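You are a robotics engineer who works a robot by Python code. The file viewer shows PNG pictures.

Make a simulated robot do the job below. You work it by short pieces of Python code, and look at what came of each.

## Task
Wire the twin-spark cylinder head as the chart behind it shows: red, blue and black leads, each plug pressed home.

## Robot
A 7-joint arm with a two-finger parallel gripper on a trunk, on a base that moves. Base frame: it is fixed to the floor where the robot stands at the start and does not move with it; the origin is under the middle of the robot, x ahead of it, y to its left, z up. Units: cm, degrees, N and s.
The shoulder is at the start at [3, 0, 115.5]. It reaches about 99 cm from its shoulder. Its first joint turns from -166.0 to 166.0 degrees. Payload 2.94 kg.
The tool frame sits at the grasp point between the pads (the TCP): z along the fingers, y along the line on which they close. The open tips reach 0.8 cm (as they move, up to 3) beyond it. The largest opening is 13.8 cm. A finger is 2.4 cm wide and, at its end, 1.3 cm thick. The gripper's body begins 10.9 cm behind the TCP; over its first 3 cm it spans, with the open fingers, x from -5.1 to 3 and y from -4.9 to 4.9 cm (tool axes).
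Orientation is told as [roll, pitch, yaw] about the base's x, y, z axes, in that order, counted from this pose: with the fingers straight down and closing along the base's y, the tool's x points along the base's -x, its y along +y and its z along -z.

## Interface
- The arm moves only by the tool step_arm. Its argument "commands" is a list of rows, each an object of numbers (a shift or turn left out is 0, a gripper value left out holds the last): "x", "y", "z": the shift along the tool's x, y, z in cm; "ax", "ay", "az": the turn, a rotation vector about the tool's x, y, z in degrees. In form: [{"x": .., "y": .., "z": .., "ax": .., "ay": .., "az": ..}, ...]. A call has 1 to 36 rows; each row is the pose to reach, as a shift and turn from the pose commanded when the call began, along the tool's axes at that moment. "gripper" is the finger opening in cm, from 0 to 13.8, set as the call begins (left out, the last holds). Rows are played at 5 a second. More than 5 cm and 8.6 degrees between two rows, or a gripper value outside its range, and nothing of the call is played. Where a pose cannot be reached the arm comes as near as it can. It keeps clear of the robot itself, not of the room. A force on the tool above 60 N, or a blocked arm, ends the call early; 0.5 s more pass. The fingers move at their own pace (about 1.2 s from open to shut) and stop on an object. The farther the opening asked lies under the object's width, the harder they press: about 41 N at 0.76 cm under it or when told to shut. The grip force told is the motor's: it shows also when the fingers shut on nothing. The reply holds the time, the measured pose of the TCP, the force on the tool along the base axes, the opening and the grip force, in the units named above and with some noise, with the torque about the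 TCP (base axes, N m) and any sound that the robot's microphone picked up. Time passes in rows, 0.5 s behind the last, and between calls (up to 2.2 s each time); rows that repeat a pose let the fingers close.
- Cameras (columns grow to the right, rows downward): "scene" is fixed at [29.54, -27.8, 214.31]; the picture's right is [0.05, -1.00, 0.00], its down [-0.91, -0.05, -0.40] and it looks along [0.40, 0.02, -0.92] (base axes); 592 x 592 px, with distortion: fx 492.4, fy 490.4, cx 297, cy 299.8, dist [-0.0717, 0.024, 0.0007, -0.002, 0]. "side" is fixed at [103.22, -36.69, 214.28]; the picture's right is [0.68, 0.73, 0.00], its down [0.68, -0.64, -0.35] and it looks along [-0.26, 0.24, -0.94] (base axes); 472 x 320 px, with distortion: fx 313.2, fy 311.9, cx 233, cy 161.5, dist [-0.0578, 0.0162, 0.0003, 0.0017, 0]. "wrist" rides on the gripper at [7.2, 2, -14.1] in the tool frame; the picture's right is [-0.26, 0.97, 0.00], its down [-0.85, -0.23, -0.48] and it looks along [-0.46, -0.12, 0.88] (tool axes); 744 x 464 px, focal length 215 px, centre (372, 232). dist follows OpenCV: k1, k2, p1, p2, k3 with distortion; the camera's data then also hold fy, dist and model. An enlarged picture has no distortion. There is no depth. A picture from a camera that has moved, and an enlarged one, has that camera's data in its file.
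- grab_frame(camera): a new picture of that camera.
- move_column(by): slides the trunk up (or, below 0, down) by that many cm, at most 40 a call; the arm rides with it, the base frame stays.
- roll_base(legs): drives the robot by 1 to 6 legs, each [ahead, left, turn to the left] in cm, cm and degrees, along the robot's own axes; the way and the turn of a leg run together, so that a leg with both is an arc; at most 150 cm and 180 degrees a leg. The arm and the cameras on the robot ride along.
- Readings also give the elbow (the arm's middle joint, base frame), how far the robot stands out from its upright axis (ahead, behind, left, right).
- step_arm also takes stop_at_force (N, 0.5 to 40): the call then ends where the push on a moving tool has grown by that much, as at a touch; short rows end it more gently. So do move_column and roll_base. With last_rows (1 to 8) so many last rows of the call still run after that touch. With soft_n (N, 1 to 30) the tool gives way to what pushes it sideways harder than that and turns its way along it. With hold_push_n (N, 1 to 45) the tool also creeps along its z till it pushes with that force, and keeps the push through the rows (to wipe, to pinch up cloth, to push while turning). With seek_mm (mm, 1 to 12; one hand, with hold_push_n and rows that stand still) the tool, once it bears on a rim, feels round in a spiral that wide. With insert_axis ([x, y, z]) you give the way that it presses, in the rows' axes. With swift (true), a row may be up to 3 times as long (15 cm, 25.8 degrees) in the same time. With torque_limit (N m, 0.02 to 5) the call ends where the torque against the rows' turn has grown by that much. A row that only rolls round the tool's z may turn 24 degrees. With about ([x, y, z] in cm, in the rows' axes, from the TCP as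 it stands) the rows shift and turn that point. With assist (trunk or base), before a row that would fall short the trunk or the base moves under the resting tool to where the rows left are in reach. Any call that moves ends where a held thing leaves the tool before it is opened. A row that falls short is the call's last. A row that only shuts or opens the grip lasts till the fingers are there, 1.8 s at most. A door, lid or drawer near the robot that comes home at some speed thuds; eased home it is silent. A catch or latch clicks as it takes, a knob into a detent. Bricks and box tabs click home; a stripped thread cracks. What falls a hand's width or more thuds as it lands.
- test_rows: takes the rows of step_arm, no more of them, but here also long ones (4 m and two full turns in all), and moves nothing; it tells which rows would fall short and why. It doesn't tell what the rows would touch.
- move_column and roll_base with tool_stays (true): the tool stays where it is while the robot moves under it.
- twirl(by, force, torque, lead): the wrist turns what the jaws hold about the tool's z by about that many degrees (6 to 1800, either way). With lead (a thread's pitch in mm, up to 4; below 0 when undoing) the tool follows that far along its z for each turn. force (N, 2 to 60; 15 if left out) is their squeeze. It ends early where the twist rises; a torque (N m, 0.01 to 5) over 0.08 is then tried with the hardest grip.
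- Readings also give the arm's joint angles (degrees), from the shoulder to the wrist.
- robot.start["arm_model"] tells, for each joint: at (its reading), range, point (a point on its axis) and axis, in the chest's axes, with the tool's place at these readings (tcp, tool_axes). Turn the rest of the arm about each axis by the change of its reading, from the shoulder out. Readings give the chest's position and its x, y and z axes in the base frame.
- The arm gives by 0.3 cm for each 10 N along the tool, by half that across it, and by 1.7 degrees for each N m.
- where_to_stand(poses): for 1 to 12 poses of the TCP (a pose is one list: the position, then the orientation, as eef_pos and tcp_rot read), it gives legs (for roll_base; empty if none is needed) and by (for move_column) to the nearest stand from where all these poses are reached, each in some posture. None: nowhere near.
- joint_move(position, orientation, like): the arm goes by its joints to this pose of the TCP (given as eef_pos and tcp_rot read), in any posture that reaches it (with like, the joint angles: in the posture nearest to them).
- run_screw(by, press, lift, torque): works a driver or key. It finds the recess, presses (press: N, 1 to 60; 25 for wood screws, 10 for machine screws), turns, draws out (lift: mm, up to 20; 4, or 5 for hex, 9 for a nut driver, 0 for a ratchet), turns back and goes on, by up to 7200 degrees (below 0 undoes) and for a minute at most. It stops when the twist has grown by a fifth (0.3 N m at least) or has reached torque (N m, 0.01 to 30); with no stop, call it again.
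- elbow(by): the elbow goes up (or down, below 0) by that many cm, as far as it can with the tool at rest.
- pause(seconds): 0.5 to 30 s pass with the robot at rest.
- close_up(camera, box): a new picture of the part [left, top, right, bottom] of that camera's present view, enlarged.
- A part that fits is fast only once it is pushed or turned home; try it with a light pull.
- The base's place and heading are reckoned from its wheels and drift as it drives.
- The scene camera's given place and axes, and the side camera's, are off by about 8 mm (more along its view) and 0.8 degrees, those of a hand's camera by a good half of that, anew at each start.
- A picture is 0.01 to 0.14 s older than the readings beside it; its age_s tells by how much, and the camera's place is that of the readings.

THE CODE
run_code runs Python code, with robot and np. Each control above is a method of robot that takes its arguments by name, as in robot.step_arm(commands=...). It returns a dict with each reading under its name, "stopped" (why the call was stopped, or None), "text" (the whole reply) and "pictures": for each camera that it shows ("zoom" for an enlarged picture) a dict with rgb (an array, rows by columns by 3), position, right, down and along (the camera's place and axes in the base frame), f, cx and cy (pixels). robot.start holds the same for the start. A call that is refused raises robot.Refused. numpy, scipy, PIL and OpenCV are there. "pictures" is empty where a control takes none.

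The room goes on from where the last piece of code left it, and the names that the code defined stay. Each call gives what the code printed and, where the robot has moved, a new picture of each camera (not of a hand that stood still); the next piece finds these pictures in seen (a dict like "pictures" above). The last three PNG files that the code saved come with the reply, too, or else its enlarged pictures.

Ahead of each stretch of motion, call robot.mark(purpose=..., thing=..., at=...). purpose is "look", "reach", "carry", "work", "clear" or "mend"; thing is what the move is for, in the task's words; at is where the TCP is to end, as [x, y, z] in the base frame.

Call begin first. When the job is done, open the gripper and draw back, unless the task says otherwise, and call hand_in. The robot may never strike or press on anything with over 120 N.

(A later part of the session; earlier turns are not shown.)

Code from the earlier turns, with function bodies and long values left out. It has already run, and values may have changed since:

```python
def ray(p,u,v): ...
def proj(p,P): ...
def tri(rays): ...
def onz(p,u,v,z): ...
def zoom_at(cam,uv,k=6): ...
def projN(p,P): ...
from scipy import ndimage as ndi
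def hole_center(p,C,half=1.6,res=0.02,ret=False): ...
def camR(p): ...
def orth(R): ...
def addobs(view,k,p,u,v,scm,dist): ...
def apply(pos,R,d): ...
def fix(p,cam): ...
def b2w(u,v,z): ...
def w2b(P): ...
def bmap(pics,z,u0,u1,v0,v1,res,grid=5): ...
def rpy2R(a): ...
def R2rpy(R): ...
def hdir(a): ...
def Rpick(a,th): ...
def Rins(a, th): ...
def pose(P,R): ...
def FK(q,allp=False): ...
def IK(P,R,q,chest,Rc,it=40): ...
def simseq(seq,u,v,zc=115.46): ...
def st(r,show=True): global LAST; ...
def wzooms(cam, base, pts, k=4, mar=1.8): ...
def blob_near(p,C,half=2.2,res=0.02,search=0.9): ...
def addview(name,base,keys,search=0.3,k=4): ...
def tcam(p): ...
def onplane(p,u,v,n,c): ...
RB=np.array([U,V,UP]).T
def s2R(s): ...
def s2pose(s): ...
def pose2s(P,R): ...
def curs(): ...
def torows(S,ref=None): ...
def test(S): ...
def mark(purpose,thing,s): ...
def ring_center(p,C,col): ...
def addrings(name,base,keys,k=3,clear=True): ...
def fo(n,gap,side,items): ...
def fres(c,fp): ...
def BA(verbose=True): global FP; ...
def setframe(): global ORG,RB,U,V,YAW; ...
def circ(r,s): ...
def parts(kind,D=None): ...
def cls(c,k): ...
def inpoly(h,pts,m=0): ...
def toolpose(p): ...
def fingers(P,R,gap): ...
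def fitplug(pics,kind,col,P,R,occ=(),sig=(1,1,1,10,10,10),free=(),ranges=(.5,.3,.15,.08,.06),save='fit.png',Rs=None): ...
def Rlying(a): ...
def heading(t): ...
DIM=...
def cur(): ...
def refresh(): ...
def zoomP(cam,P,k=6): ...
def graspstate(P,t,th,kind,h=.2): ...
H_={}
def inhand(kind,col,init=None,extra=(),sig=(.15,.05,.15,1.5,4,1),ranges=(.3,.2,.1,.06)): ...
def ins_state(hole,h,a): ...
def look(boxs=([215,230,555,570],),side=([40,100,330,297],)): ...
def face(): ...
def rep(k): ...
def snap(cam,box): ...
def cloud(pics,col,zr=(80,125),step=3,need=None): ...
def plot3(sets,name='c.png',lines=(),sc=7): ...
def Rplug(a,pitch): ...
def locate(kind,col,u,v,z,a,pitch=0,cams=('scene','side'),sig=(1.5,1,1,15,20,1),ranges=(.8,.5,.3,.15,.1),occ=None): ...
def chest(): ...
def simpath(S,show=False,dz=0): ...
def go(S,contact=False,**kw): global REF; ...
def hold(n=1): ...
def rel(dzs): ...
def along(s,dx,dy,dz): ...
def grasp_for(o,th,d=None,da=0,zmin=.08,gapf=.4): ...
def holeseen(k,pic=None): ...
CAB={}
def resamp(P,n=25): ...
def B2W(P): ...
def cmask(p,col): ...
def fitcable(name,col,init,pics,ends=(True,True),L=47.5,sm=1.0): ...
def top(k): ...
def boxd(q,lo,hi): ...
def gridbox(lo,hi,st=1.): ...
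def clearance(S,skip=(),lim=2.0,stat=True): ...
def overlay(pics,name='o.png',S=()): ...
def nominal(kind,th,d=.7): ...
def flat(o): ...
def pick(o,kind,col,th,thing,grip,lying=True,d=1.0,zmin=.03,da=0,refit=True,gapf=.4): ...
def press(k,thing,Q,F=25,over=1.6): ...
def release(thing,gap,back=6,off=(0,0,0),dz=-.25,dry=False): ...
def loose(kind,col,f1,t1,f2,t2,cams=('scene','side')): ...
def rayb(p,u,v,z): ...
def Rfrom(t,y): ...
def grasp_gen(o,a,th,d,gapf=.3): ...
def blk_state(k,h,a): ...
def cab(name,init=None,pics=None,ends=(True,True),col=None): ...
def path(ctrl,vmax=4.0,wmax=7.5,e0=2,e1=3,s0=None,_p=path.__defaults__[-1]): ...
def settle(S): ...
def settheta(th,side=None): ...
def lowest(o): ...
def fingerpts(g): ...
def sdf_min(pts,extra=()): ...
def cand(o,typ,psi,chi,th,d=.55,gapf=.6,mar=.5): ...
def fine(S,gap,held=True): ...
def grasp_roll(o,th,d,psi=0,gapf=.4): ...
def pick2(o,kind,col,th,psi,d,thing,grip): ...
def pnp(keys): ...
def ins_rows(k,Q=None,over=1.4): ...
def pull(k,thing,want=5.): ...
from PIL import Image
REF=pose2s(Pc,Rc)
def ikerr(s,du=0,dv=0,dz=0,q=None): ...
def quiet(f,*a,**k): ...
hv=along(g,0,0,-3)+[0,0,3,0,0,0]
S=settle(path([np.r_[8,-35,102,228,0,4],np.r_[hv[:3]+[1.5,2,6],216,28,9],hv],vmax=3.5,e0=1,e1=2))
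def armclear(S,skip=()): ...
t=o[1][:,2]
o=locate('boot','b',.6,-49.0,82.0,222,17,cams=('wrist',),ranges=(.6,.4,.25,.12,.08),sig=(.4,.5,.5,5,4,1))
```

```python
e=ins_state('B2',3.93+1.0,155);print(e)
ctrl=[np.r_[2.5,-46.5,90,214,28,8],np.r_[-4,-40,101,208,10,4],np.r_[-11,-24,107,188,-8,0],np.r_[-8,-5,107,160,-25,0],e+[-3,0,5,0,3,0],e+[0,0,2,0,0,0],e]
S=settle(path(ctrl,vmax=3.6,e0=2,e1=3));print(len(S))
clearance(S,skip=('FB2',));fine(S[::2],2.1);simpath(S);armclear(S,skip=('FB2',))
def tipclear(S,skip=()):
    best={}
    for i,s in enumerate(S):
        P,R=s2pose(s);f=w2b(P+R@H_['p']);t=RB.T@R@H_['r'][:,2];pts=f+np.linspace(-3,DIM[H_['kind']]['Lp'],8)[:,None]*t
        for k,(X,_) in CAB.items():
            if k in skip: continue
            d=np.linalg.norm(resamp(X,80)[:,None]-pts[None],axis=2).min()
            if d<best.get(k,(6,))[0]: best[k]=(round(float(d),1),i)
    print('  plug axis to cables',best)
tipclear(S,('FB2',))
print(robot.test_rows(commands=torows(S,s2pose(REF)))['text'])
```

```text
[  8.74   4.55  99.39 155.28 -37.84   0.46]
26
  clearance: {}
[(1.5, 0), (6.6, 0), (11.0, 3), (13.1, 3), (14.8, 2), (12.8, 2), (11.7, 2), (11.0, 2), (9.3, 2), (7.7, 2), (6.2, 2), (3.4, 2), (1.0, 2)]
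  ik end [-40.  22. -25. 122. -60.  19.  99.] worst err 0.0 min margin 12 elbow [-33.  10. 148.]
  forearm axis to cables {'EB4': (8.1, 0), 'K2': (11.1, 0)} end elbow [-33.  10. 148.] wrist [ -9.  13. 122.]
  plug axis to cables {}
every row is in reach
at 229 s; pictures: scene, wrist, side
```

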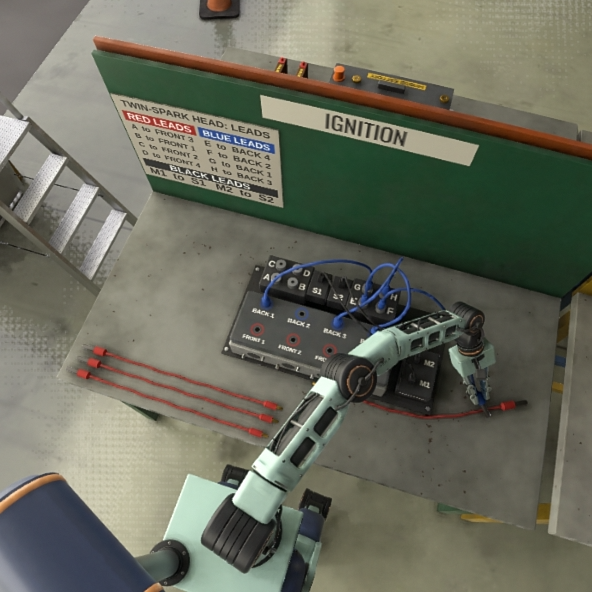

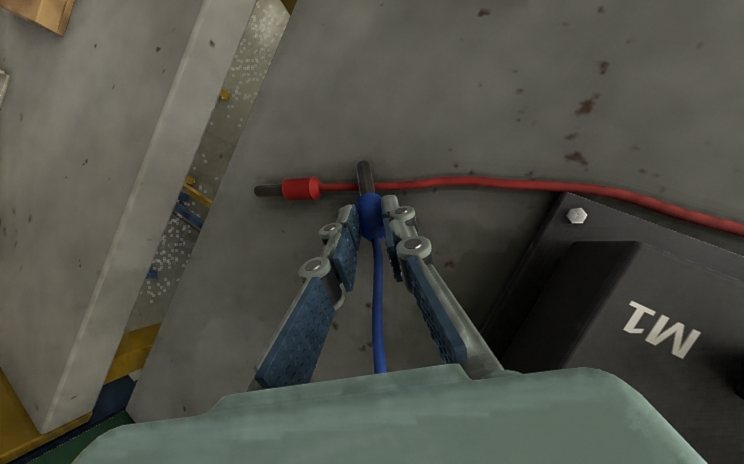

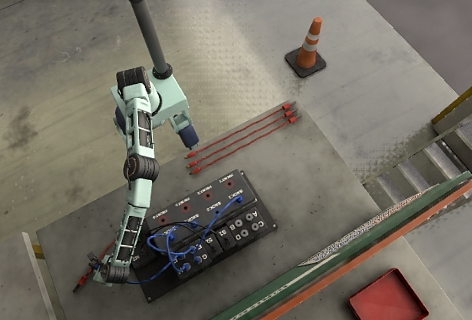

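```python
mark('carry','blue lead boot to BACK 2',e);r=go(S)
p1=snap('scene',[230,220,450,400]);p2=snap('side',[110,170,290,310])
Image.fromarray(p1['rgb']).save('a.png');Image.fromarray(p2['rgb']).save('b.png')
oh=inhand('boot','b')
```

```text
t 234.2 stop None | bench [  6.21   5.85 100.94] rot [-0.3, -37.6, -38.9] F [1.3, 0.0, -0.2] T [0.06, 0.02, -0.05] gap 2.11 40.1 q [-41.3, 22.8, -26.2, 121.5, -58.6, 18.4, 97.8]
   > joints allow a turn about the tool's z of: [190.0, -280.0]
   now [  8.62   4.65  99.38 155.04 -37.68   0.32] err [-0.12  0.1  -0.01 -0.24  0.16 -0.14]
fit boot n 92 med px 0.26 dx [ 0.05 -0.01 -0.01  0.06  0.68 -0.43] sd [0.01 0.   0.02 0.76 0.28 0.96] {}
in hand [0.87 0.02 3.88] tip [3.32 0.02 6.95] theta 51.5 side 0.1 | world face [ 7.65  5.12 97.41] tip [ 7.59  5.13 93.48]
at 234 s; pictures: scene, wrist, side, a.png, b.png, fit.png
```

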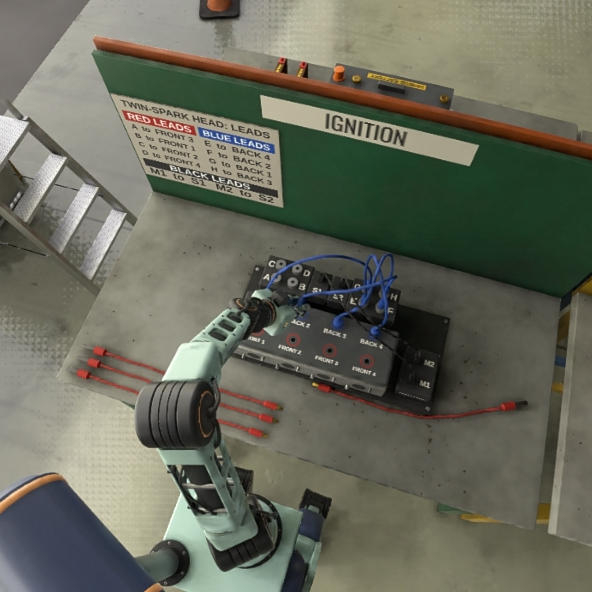

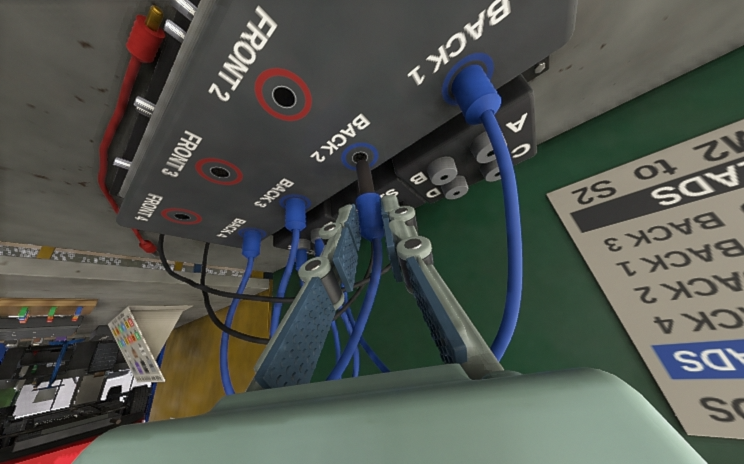

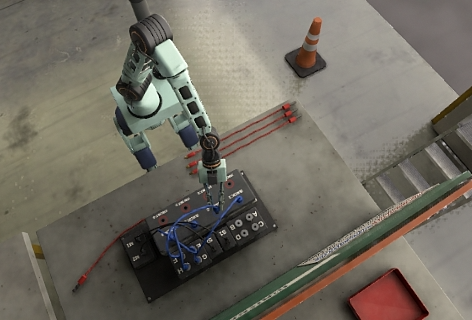

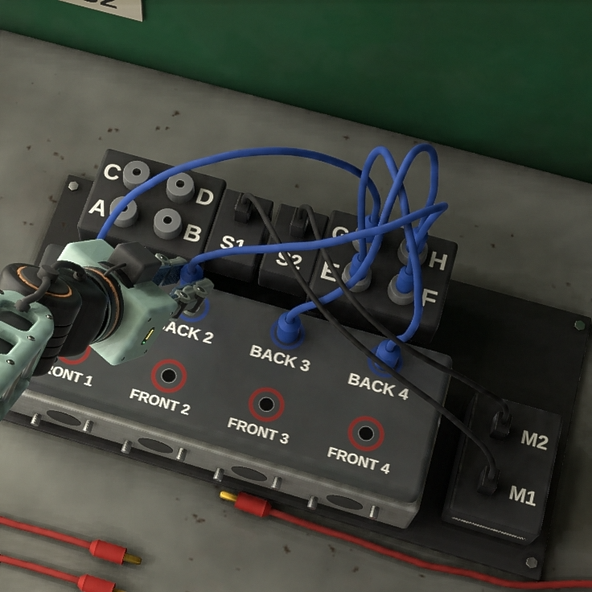

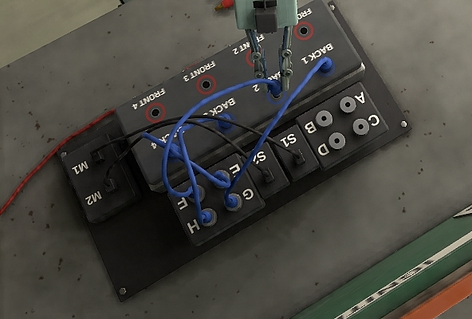

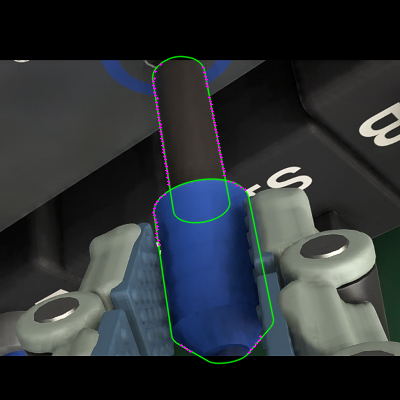

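```python
Pc,Rc=pnp(['B2','F2','F3']);print(pose2s(Pc,Rc),REF)
print('tip',w2b(Pc+Rc@(H_['p']+H_['r'][:,2]*3.93)))
```

```text
B2 [-0.13 -0.05] 1.006 True | F2 [-0.15 -0.07] 1.004 True | F3 [-0.12 -0.06] 1.004 True | 
 pose corr (bench) [ 0.14  0.05 -0.01] [-0.01 -0.01 -0.09] sd [0.03 0.03 0.04] cost 1.0
[  8.76   4.7   99.37 154.95 -37.7    0.32] [  8.62   4.65  99.38 155.04 -37.68   0.32]
tip [ 7.73  5.18 93.47]
at 234 s; pictures: 556_zoom.png, 557_zoom.png, 558_zoom.png
```

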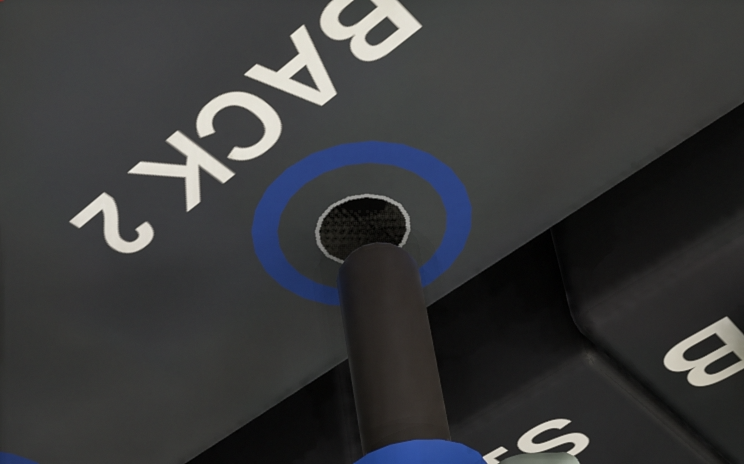

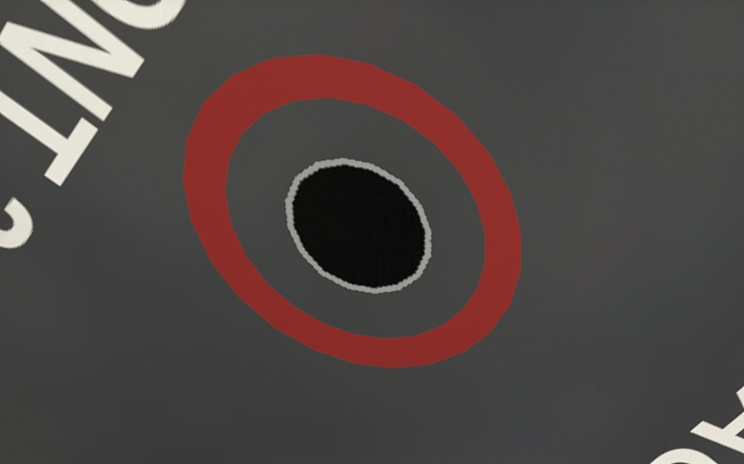

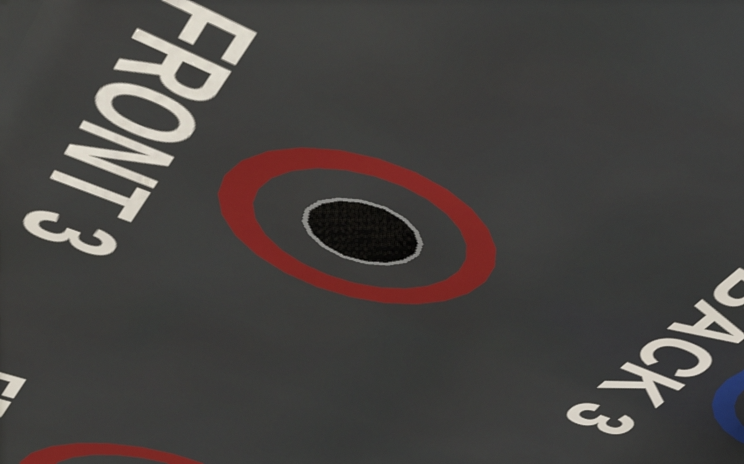

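```python
H_['p']=np.array([.85,.025,3.885]);settheta(51.7,.2)
REF=pose2s(Pc,Rc)
ok=press('B2','blue lead boot into BACK 2',None,over=1.7);print(ok)
if ok: ok2=pull('B2','blue lead boot in BACK 2')
```

```text
t 238.2 stop stopped in row 16: the force on the tool changed by as much as was asked; the commanded pose now lies on the row's line, as far along as the tool got | bench [ 6.15  5.69 96.09] rot [-0.3, -38.6, -38.7] F [-2.5, 2.2, 4.0] T [0.07, 0.0, -0.01] gap 2.11 39.9 q [-51.4, 33.1, -38.4, 123.1, -70.8, 8.3, 116.6]
   > joints allow a turn about the tool's z of: [200.0, -300.0]
   > heard: snap
   > stopped in row 16: the force on the tool changed by as much as was asked; the commanded pose now lies on the row's line, as far along as the tool got
   now [  8.65   4.56  94.47 155.04 -38.45   0.3 ] err [-0.09  0.02  1.69  0.09 -0.15  0.05]
   face rel hole [-0.09  0.01 -0.01] force bench [-2.95  1.54  4.  ]
True
t 239.1 stop None | bench [ 6.17  5.69 96.11] rot [-0.4, -38.3, -38.7] F [-2.7, 1.4, -6.1] T [0.11, 0.08, -0.01] gap 2.11 40.2 q [-50.5, 32.6, -37.3, 123.0, -70.2, 8.9, 115.4]
   > mean force: [-2.13, 2.24, -6.26]
   > joints allow a turn about the tool's z of: [200.0, -300.0]
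   now [  8.71   4.55  94.48 155.16 -38.14   0.51] err [ 0.05 -0.01 -0.44  0.12  0.32  0.21]
   face rel hole [-0.05  0.    0.  ] force bench [-2.96  0.72 -6.1 ]
   HOLDS 0.02
at 239 s; pictures: scene, wrist, side
```

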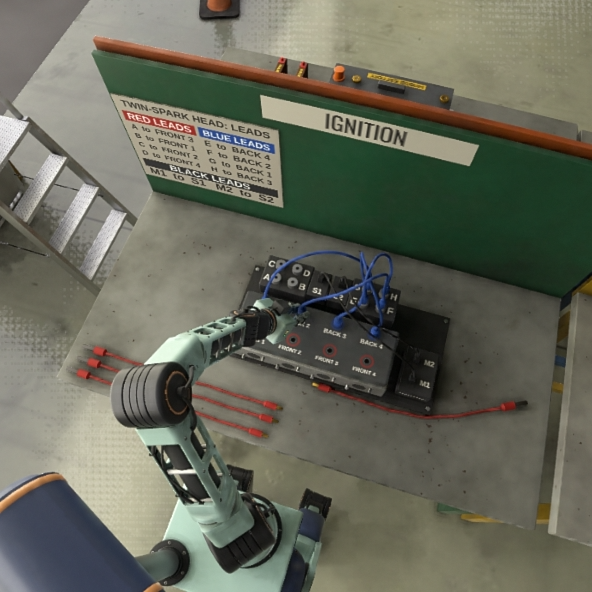

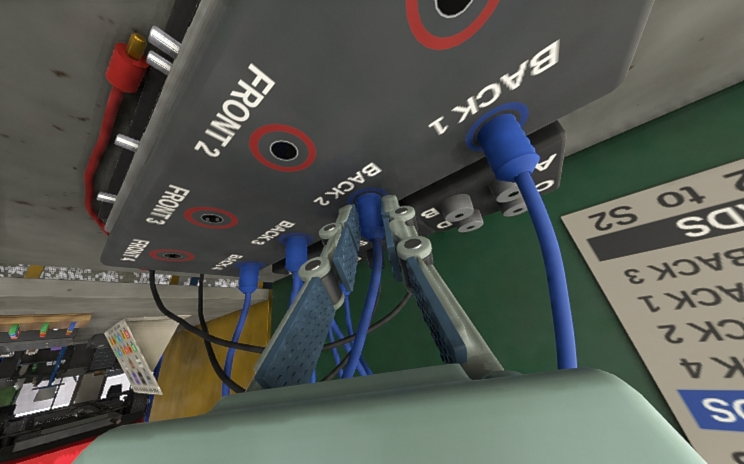

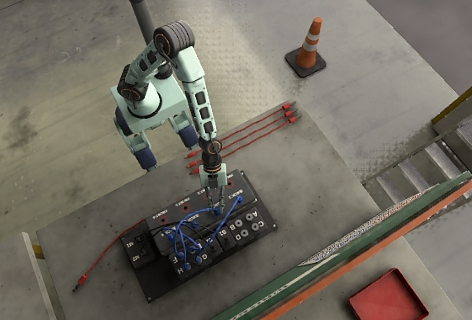

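```python
p1=snap('scene',[230,220,450,400]);p2=snap('side',[110,170,290,310])
Image.fromarray(p1['rgb']).save('a.png');Image.fromarray(p2['rgb']).save('b.png')
f=w2b(onz(p1,238,498,80.88));t=w2b(onz(p1,221,494,80.88));print(f,t)
oP=locate('pin','r',*f,86,0,cams=('scene',),sig=(.03,1,1,10,.5,1),ranges=(.6,.4,.25,.12,.1))
oP2=locate('pin','r',*w2b(oP[0]),86,0,cams=('wrist',),sig=(.03,1,1,10,.5,1),ranges=(.6,.4,.25,.12,.1))
```

```text
[-6.87 -4.51 80.88] [-6.99 -2.71 80.88]
fit pin n 128 med px 0.42 dx [ 0.   -0.15  0.1   1.28 -0.01 -0.07] sd [0.03 0.01 0.01 0.2  0.48 1.  ] {}
face [-7.01 -4.41 80.88] heading 87.3 pitch 0.0 tip [-6.93 -2.66 80.88]
fit pin n 107 med px 1.13 dx [0.35 0.04 0.33 1.37 0.81 0.37] sd [0.04 0.   0.03 0.05 0.22 1.04] {}
face [-6.95 -4.07 81.23] heading 87.4 pitch -0.8 tip [-6.87 -2.33 81.25]
at 239 s; pictures: a.png, b.png, fit.png
```

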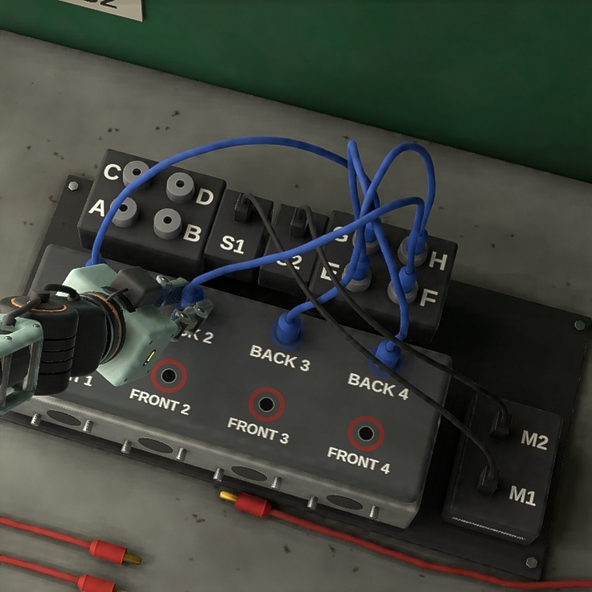

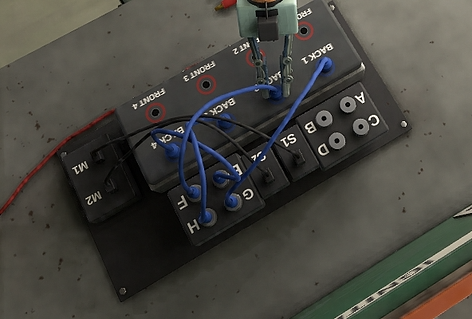

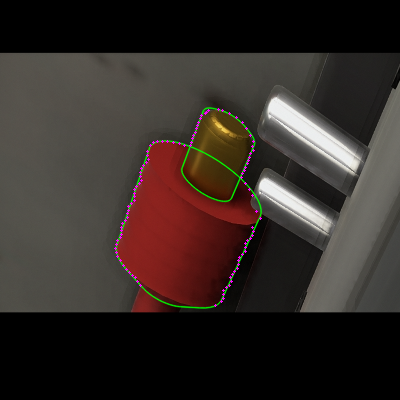

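```python
def epi(c1,c2,pa=None,pb=None,n=14):
    # match two polylines (pixel lists, same direction) by ray distance with dynamic programming
    pa=pa or p1;pb=pb or p2
    def dens(c,m):
        c=np.array(c,float);d=np.r_[0,np.cumsum(np.linalg.norm(np.diff(c,axis=0),axis=1))];t=np.linspace(0,d[-1],m)
        from scipy.interpolate import CubicSpline
        return CubicSpline(d,c)(t)
    A,B=dens(c1,60),dens(c2,60);ra=[ray(pa,*a) for a in A];rb=[ray(pb,*b) for b in B]
    C=np.zeros((60,60));Q=np.zeros((60,60,3))
    for i in range(60):
        for j in range(60):
            q,e=tri([ra[i],rb[j]]);C[i,j]=np.max(e)+.05;Q[i,j]=w2b(q)
    D=np.full((61,61),1e9);D[0,0]=0
    for i in range(60):
        for j in range(60): D[i+1,j+1]=C[i,j]+min(D[i,j],D[i,j+1],D[i+1,j])
    i=j=60;L=[]
    while i>0 and j>0:
        L.append(Q[i-1,j-1]);k=np.argmin([D[i-1,j-1],D[i-1,j],D[i,j-1]]);i,j=[(i-1,j-1),(i-1,j),(i,j-1)][k]
    L=np.array(L[::-1]);L=ndi.gaussian_filter1d(L,2,axis=0,mode='nearest');return L[np.linspace(0,len(L)-1,n).astype(int)]
def withends(X,a,b): return np.vstack([top(a),X[1:-1],top(b)])
print(top('F'),top('B2'))
p3=snap('side',[150,200,250,270]);Image.fromarray(p3['rgb']).save('c.png')
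p4=snap('scene',[325,235,425,345]);Image.fromarray(p4['rgb']).save('d.png')
```

```text
[ 15.8  -14.9   97.11] [ 7.8   5.   96.11]
at 239 s; pictures: c.png, d.png
```

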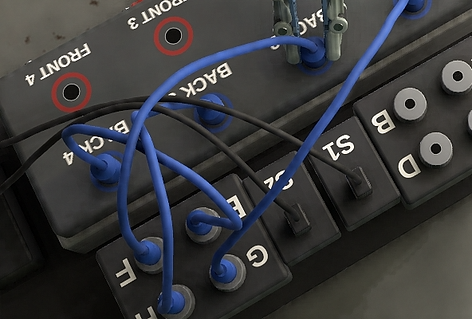

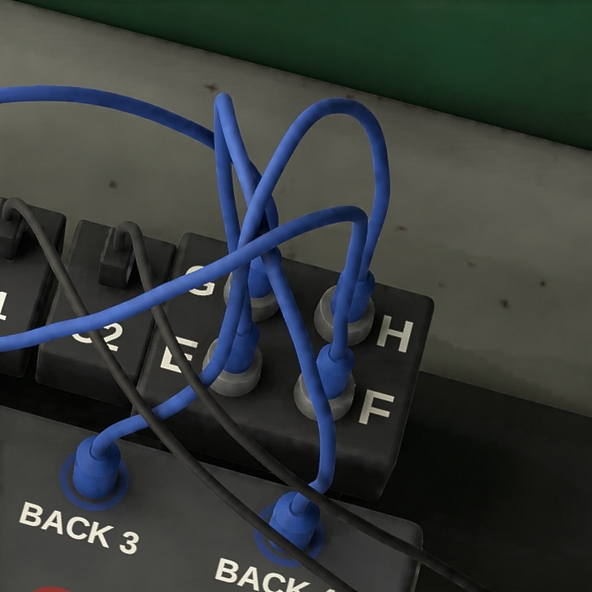

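```python
def cv(pfrom,pto,L):
    return [tuple(projN(pto,np.array([onz(pfrom,x,y,100)]))[0]) for x,y in L]
from4=lambda L:cv(p4,p1,L);from3=lambda L:cv(p3,p2,L)
X=epi([(192,287),(215,273),(260,258),(300,246)]+from4([(240,255),(300,224),(350,214),(358,240),(345,300),(337,348)]),from3([(305,44),(270,43),(210,56),(160,88),(132,140),(122,200),(130,237),(143,249)]))
cab('FB2',withends(X,'B2','F'),[p1,p2,p3,p4],col='b')
X=epi(from4([(357,275),(380,215),(378,140),(345,105),(300,128),(258,205),(237,290),(222,360),(170,405),(120,428),(100,445)]),from3([(168,296),(166,260),(165,210),(160,175),(148,140),(138,120),(150,108),(175,105),(203,105)]))
cab('HB3',withends(X,'H','B3'),[p1,p2,p3,p4],col='b')
X=epi(from4([(238,320),(232,250),(221,160),(222,100),(245,175),(275,255),(305,350),(325,430),(322,480),(300,503)]),from3([(205,220),(228,224),(238,217),(215,190),(165,155),(115,135),(80,128),(68,133),(80,148),(98,160)]))
cab('EB4',withends(X,'E','B4'),[p1,p2,p3,p4],col='b')
X=epi([(95,262),(103,220),(130,182),(180,153),(260,139),(320,148),(352,165),(368,195),(371,218)],[(324,66),(310,85),(290,115),(265,150),(245,180),(235,192),(232,198)])
cab('GB1',withends(X,'B1','G'),[p1,p2,p3,p4],col='b')
for k in ('K1','K2'): cab(k,pics=[p1,p2,p3,p4])
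overlay([p1,p2])
```

```text
FB2 [[7.8, 4.9, 96.1], [7.5, 3.1, 101.7], [7.5, -0.4, 106.6], [7.9, -4.3, 111.0], [9.9, -8.5, 114.6], [14.0, -12.4, 114.1], [16.3, -14.0, 109.0], [16.1, -14.5, 103.1], [15.7, -14.9, 97.1]]
HB3 [[20.2, -14.8, 97.1], [20.5, -14.8, 103.0], [21.2, -13.7, 108.8], [19.6, -11.6, 114.0], [14.7, -9.7, 116.1], [10.2, -9.7, 112.6], [8.0, -9.1, 107.2], [7.6, -6.7, 101.8], [7.9, -5.1, 96.1]]
EB4 [[15.8, -10.0, 97.1], [17.3, -8.6, 102.6], [19.1, -6.9, 108.0], [18.0, -6.8, 113.6], [13.1, -9.1, 115.4], [9.0, -12.3, 112.8], [6.9, -14.8, 107.9], [7.2, -15.4, 102.0], [7.8, -15.0, 96.1]]
GB1 [[7.9, 15.0, 96.0], [9.7, 14.4, 101.6], [11.2, 12.4, 106.9], [13.3, 8.9, 111.1], [15.9, 3.9, 112.7], [18.2, -1.4, 111.5], [19.5, -5.9, 108.0], [19.8, -9.0, 103.0], [20.2, -10.1, 97.2]]
K1 [[19.4, 2.9, 94.8], [17.6, 1.4, 100.0], [13.2, -1.7, 102.6], [8.8, -5.5, 103.1], [5.6, -10.4, 102.1], [3.8, -15.8, 100.2], [2.6, -21.0, 97.6], [1.2, -25.6, 94.1], [0.5, -27.9, 88.8]]
K2 [[19.3, -3.1, 94.9], [17.9, -3.7, 100.6], [13.8, -5.3, 104.5], [8.9, -7.9, 106.6], [5.9, -12.8, 105.9], [5.5, -17.4, 102.3], [5.6, -22.0, 98.5], [6.2, -26.3, 94.6], [6.5, -28.0, 89.0]]
at 239 s; pictures: o.png
```

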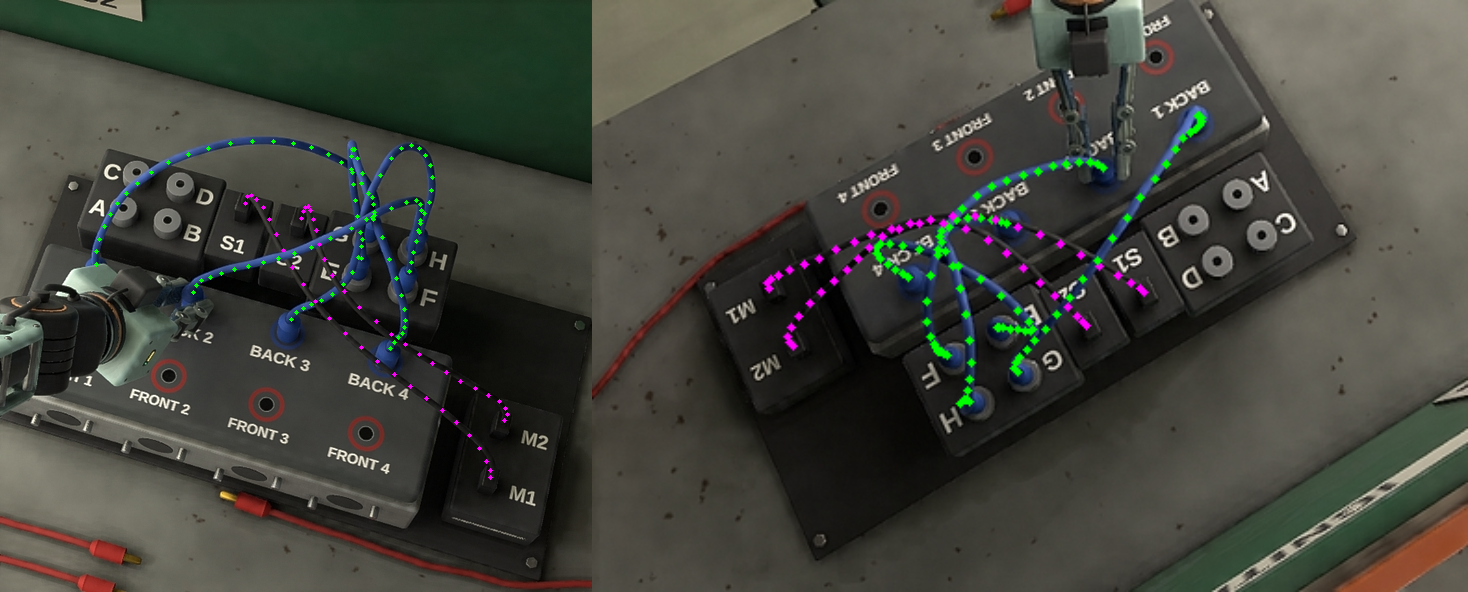

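```python
oR=locate('boot','r',3.43,-57.37,81.08,296.3,0,cams=('scene','side'),sig=(.1,1,1,10,1,1),ranges=(.4,.25,.12,.1))
oR=(b2w(*w2b(oR[0])[:2],81.1),flat(oR)[1])
g=grasp_for(oR,52,1.0,zmin=.03);hv=g+[0,0,4.5,0,0,0]
n0=REF+[0,0,-.4,0,0,0]
S1=np.vstack([[n0,n0],path([along(n0,0,0,-4),along(n0,0,0,-8)],s0=n0,vmax=2.5,e0=1,e1=0)])
ctrl=[along(n0,0,0,-4),along(n0,0,0,-10),np.r_[-9,-3,104,190,-18,0],np.r_[-11,-26,102,240,10,0],np.r_[-3,-49,94,285,44,0],hv+[0,0,3,0,0,0],hv]
S=np.vstack([[n0,n0],settle(path(ctrl,s0=n0,vmax=4.2,wmax=7.8,e0=2,e1=2))]);print(len(S),hv)
clearance(S[2:]);fine(S[2::3],2.8,False);simpath(S);armclear(S)
print(robot.test_rows(commands=torows(S,s2pose(REF)))['text'])
```

```text
fit boot n 414 med px 0.23 dx [ -0.11   0.23   0.01   1.16  -0.52 -14.87] sd [0.01 0.   0.01 0.07 0.24 0.82] {}
face [  3.22 -57.48  80.97] heading 297.4 pitch 0.7 tip [  5.03 -60.97  80.92]
grasp depth 1.00
30 [  2.36 -55.81  84.6  297.38  52.     0.  ]
  clearance: {'FB2/tips': (0.2, 0), 'FB2/fingers': (1.6, 0), 'head/tips': (1.6, 0)}
[(1.6, 2), (8.3, 2), (10.4, 2), (11.1, 2), (10.4, 2), (11.1, 2), (12.6, 3), (14.0, 3), (8.1, 0), (4.6, 0)]
  ik end [  17.   64.  -36.   93.   -2.  -16. -137.] worst err 0.0 min margin 9 elbow [-15. -12. 129.]
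  forearm axis to cables {} end elbow [-15. -12. 129.] wrist [ -8. -35. 104.]
every row is in reach
at 239 s; pictures: scene, wrist, side, fit.png
```

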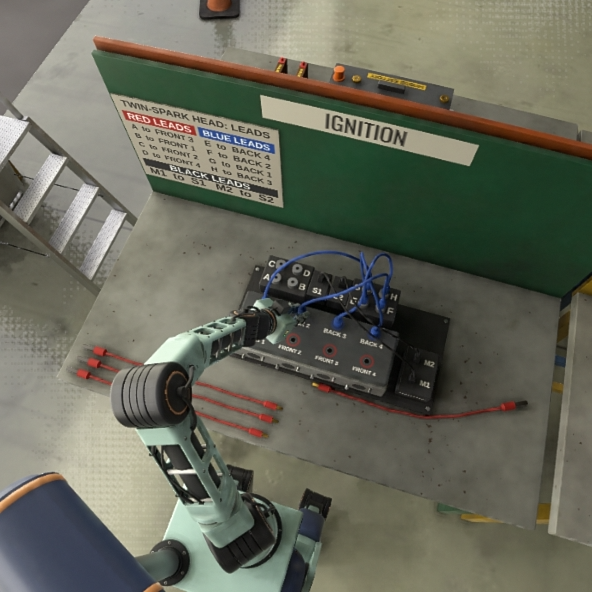

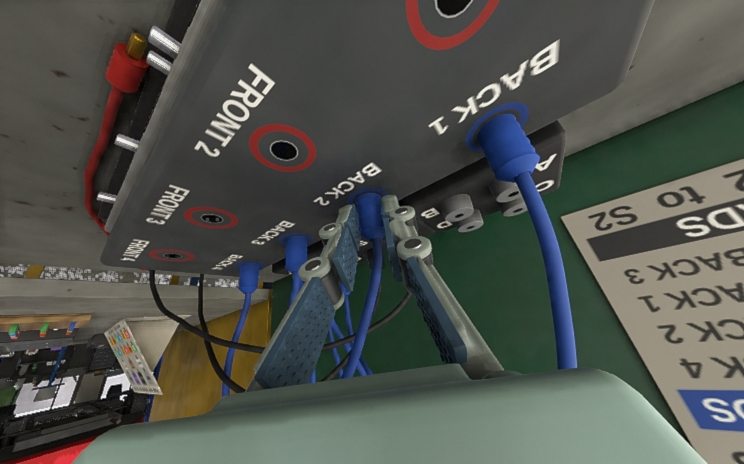

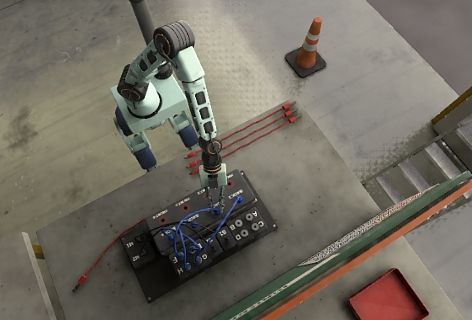

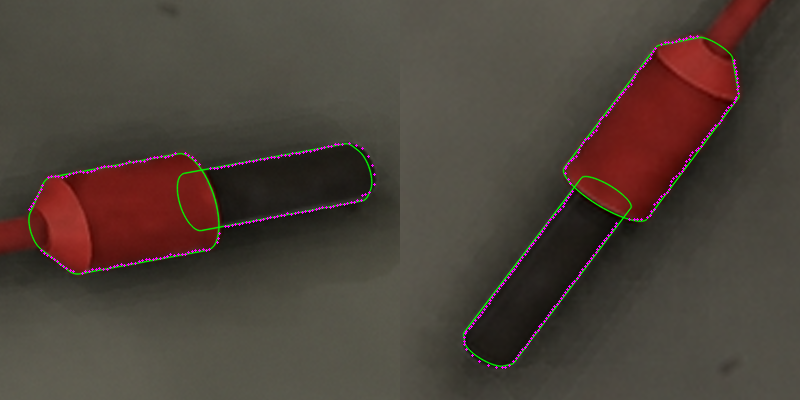

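```python
mark('reach','red lead boot (for FRONT 4), after letting go at BACK 2',hv);r=go(S,gripper=2.9)
oR=locate('boot','r',*w2b(oR[0]),297.4,0,cams=('wrist',),ranges=(.6,.4,.25,.12,.08),sig=(.03,.4,.4,3,.3,1))
```

```text
t 245.4 stop None | bench [  1.8  -54.34  87.3 ] rot [0.2, 51.9, 103.7] F [0.4, -0.4, -0.4] T [0.0, 0.0, 0.01] gap 2.94 0.0 q [15.6, 65.1, -38.2, 93.1, -6.9, -16.3, -130.1]
   > joints allow a turn about the tool's z of: [360.0, -140.0]
   now [  2.64 -55.71  84.56 297.5   51.93  -0.18] err [ 0.28  0.1  -0.04  0.13 -0.07 -0.18]
fit boot n 175 med px 0.32 dx [ 0.42 -0.35 -0.13  0.12 -1.2  -4.48] sd [0.05 0.01 0.02 0.05 0.31 0.71] {}
face [  3.47 -57.2   81.52] heading 297.5 pitch 1.2 tip [  5.29 -60.69  81.43]
at 245 s; pictures: scene, wrist, side, fit.png
```

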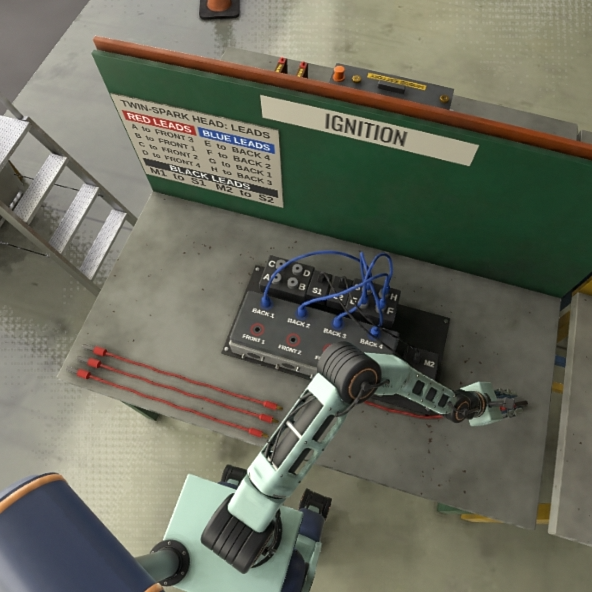

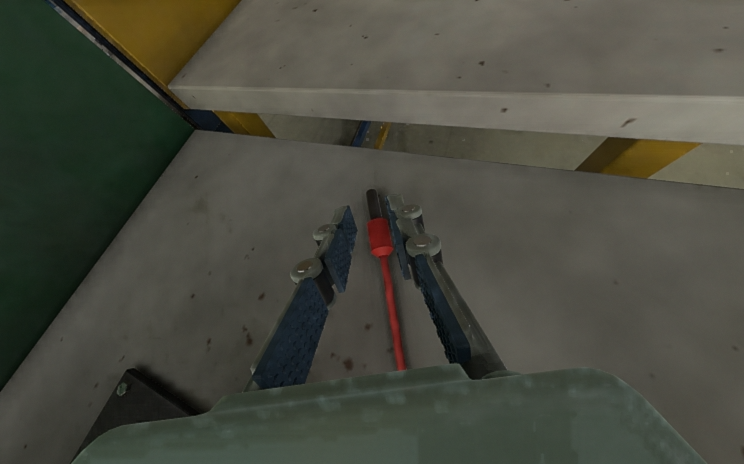

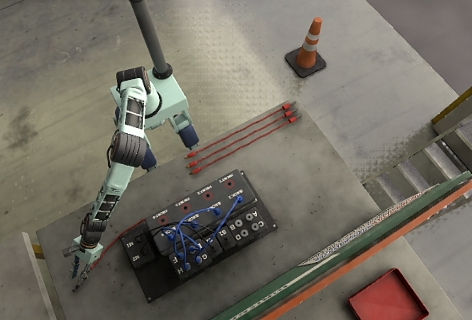

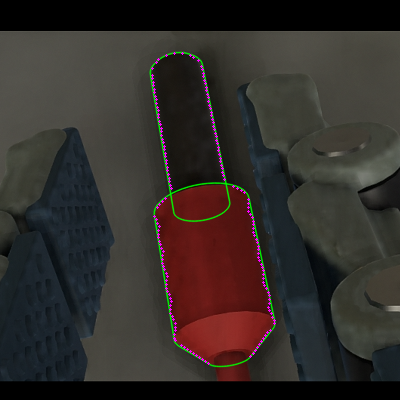

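```python
oR=locate('boot','r',3.5,-57.5,81.12,297.4,0,cams=('wrist',),ranges=(.6,.4,.25,.12,.08),sig=(.002,.4,.4,3,.3,1))
print(DIM)
```

```text
fit boot n 182 med px 0.57 dx [  0.    -0.15  -0.11  -0.52   0.85 -37.28] sd [0.   0.   0.   0.11 0.22 0.63] {}
face [  3.59 -57.34  81.12] heading 297.2 pitch -1.0 tip [  5.38 -60.83  81.19]
{'pin': {'rb': 0.862, 'Lb': 3.04, 'rp': 0.385, 'Lp': 1.75, 'ch': 0.12}, 'boot': {'rb': 1.08, 'Lb': 3.02, 'rp': 0.64, 'Lp': 3.93, 'ch': 0.12}, 'blk': {'w': 1.05, 'h': 0.7, 'Lb': 2.755, 'wp': 0.696, 'hp': 0.4, 'Lp': 1.17}}
at 245 s; pictures: fit.png
```

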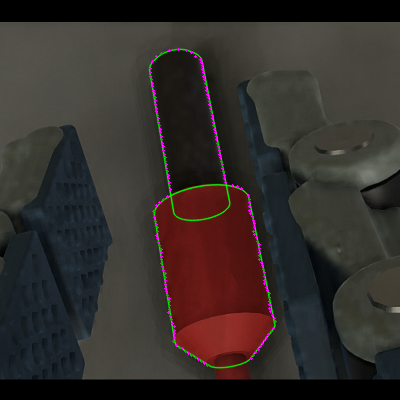

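```python
oR=(b2w(3.53,-57.27,81.32),Rplug(297.3,0))
oh=pick(oR,'boot','r',52,'red lead boot (for FRONT 4)',1.0,refit=False)
```

```text
grasp depth 1.00
t 246.8 stop None | bench [  1.8  -54.15  83.22] rot [0.1, 52.0, 103.7] F [0.4, -0.1, -0.4] T [0.03, 0.02, -0.06] gap 2.94 0.1 q [15.1, 71.4, -39.0, 90.6, -4.1, -18.5, -128.4]
   > joints allow a turn about the tool's z of: [360.0, -140.0]
   now [  2.58 -55.74  80.43 297.64  51.87  -0.2 ] err [-0.09 -0.14  0.11  0.34 -0.13 -0.2 ]
t 247.8 stop None | bench [  1.78 -54.16  83.2 ] rot [0.1, 52.0, 103.7] F [0.1, -0.9, 0.5] T [0.01, 0.01, -0.01] gap 2.13 41.1 q [15.1, 71.4, -39.0, 90.6, -4.1, -18.5, -128.4]
   > mean force: [-0.13, -0.03, -0.23]
   > joints allow a turn about the tool's z of: [360.0, -140.0]
   now [  2.57 -55.76  80.41 297.64  51.86  -0.21] err [-0.1  -0.16  0.09  0.34 -0.14 -0.21]
fit boot n 91 med px 0.30 dx [ 0.07  0.19 -0.1  25.69 -1.77 32.92] sd [0.02 0.01 0.05 0.5  0.37 0.71] {}
in hand [0.7  0.04 3.72] tip [3.03 0.01 6.88] theta 53.6 side -0.4 | world face [  3.35 -57.33  81.44] tip [  5.18 -60.8   81.32]
at 248 s; pictures: scene, wrist, side, fit.png
```

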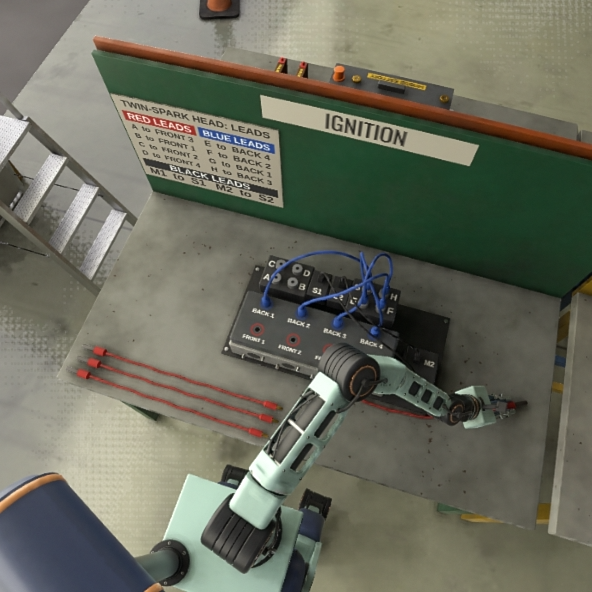

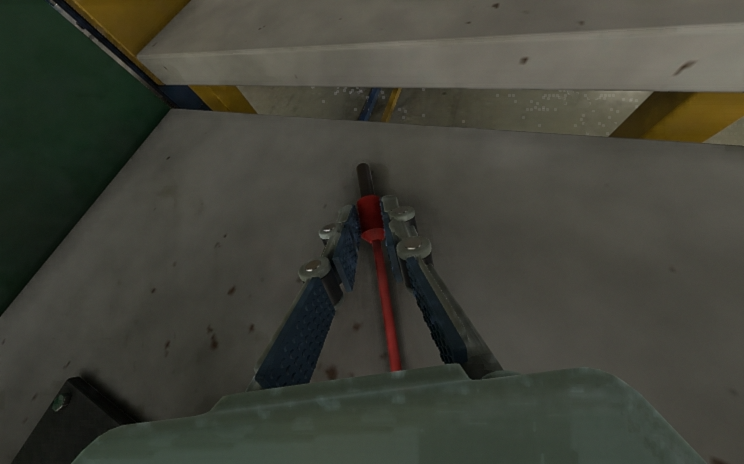

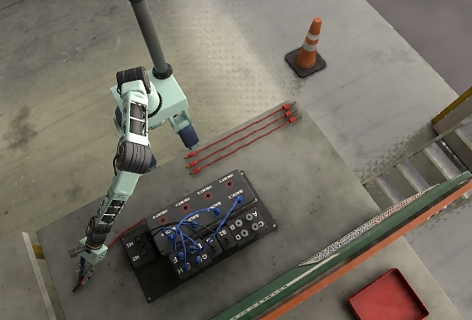

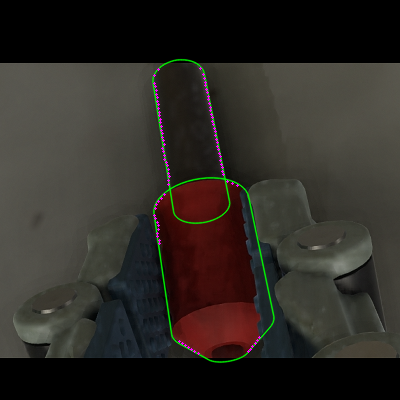

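```python
H_['p']=np.array([.68,.04,3.85]);settheta(52.3,0)
for a in (265,250):
    e=ins_state('F4',3.93+1.0,a);print(e)
    ctrl=[np.r_[2,-55,87,296,46,0],np.r_[-2,-48,97,288,18,0],np.r_[-6,-32,102,275,-20,0],e+[-2.5,-4,2.5,0,2,0],e+[0,0,1.5,0,0,0],e]
    S=settle(path(ctrl,vmax=3.4,e0=2,e1=3));print(len(S))
    clearance(S);clearance([e+[0,0,-4.9,0,0,0]],lim=3);fine(S[::2],2.1);simpath(S);armclear(S);tipclear(S)
    print(robot.test_rows(commands=torows(S,s2pose(REF)))['text'])
```

```text
[  0.11 -14.12  99.27 265.   -37.7    0.  ]
20
  clearance: {'K1/tips': (0.5, 18), 'K2/fingers': (1.7, 19), 'K1/fingers': (0.6, 18)}
  clearance: {'K2/fingers': (1.9, 0), 'K1/fingers': (-0.7, 0), 'head/tips': (0.4, 0), 'head/fingers': (2.5, 0)}
[(1.2, 0), (6.0, 0), (10.2, 0), (12.9, 0), (13.5, 3), (10.3, 3), (9.1, 2), (3.6, 2), (2.6, 2), (1.0, 2)]
  ik end [  47.   42.   15.   85.   23.   74. -129.] worst err 0.0 min margin 28 elbow [-28. -18. 140.]
  forearm axis to cables {} end elbow [-28. -18. 140.] wrist [ -2. -33. 122.]
  plug axis to cables {'K1': (3.9, 19)}
every row is in reach
[  0.33 -14.18  99.27 250.   -37.7    0.  ]
21
  clearance: {'K1/tips': (0.8, 18), 'K1/fingers': (1.1, 19)}
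  clearance: {'K2/fingers': (2.9, 0), 'K1/fingers': (0.2, 0), 'head/tips': (0.4, 0), 'head/fingers': (2.5, 0)}
[(1.1, 0), (5.8, 0), (9.8, 0), (12.5, 0), (14.1, 3), (10.9, 3), (10.2, 3), (5.3, 2), (3.1, 2), (1.8, 2), (1.0, 2)]
  ik end [  49.   36.   14.   96.   31.   64. -125.] worst err 0.0 min margin 28 elbow [-31. -17. 143.]
  forearm axis to cables {} end elbow [-31. -17. 143.] wrist [ -6. -32. 122.]
  plug axis to cables {'K1': (3.9, 20)}
every row is in reach
at 248 s; pictures: scene, wrist, side
```

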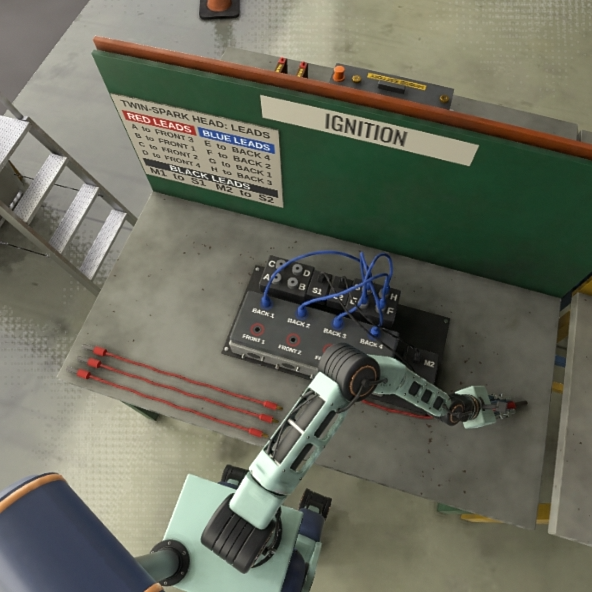

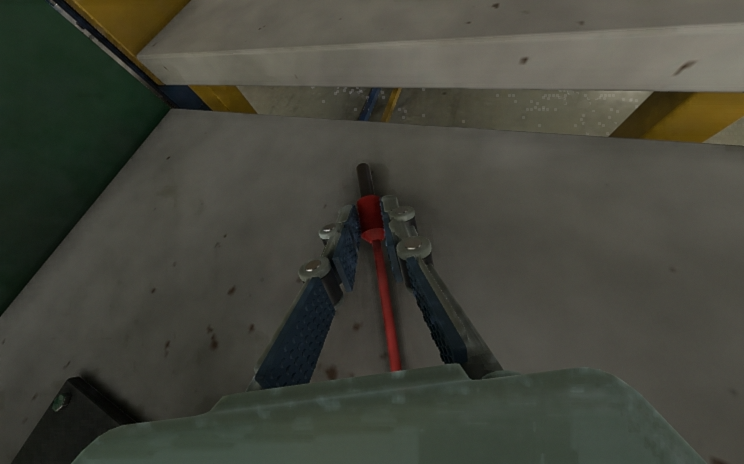

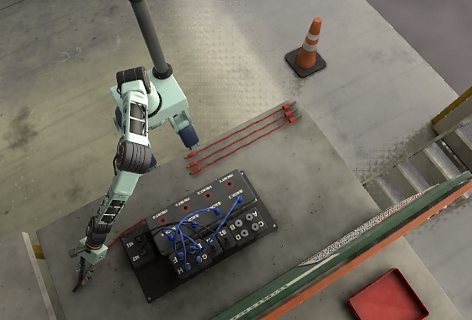

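```python
e=ins_state('F4',3.93+1.0,236);print(e)
ctrl=[np.r_[2,-55,87,296,46,0],np.r_[-2,-48,97,285,18,0],np.r_[-6,-32,102,262,-18,0],e+[-2.5,-4,2.5,3,2,0],e+[0,0,1.5,0,0,0],e]
S=settle(path(ctrl,vmax=3.4,e0=2,e1=3));print(len(S))
cl=clearance(S);clearance([e+[0,0,-4.9,0,0,0]],lim=3);simpath(S)
tx=robot.test_rows(commands=torows(S,s2pose(REF)))['text'];print(tx)
if 'every row' in tx and all(v[0]>.5 for v in cl.values()):
    mark('carry','red lead boot to FRONT 4',e);r=go(S)
    p1=snap('scene',[200,220,450,440]);p2=snap('side',[110,130,290,310])
    Image.fromarray(p1['rgb']).save('a.png');Image.fromarray(p2['rgb']).save('b.png')
    oh=inhand('boot','r')
```

```text
[  0.53 -14.28  99.27 236.   -37.7    0.  ]
21
  clearance: {'K1/tips': (0.8, 18), 'K1/fingers': (1.8, 20)}
  clearance: {'K1/tips': (2.9, 0), 'K1/fingers': (0.9, 0), 'head/tips': (0.4, 0), 'head/fingers': (2.5, 0)}
  ik end [  49.   30.   11.  106.   40.   55. -122.] worst err 0.0 min margin 33 elbow [-32. -15. 145.]
every row is in reach
t 252.3 stop None | bench [ -1.11 -16.81 100.82] rot [0.2, -37.7, 42.3] F [0.8, 0.1, -0.5] T [-0.03, 0.0, 0.02] gap 2.13 41.1 q [46.2, 30.1, 7.6, 106.1, 41.6, 56.5, -123.2]
   > joints allow a turn about the tool's z of: [310.0, -130.0]
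   now [  0.43 -14.45  99.21 236.13 -37.64  -0.19] err [-0.1  -0.17 -0.06  0.13  0.06 -0.19]
fit boot n 95 med px 0.26 dx [-0.1  -0.05  0.25  1.05  0.66  0.79] sd [0.01 0.01 0.03 0.97 0.32 1.23] {}
in hand [ 0.54 -0.03  4.13] tip [ 2.98 -0.05  7.21] theta 51.6 side -0.3 | world face [  0.07 -15.02  97.24] tip [  0.06 -15.07  93.31]
at 253 s; pictures: scene, wrist, side, a.png, b.png, fit.png
```

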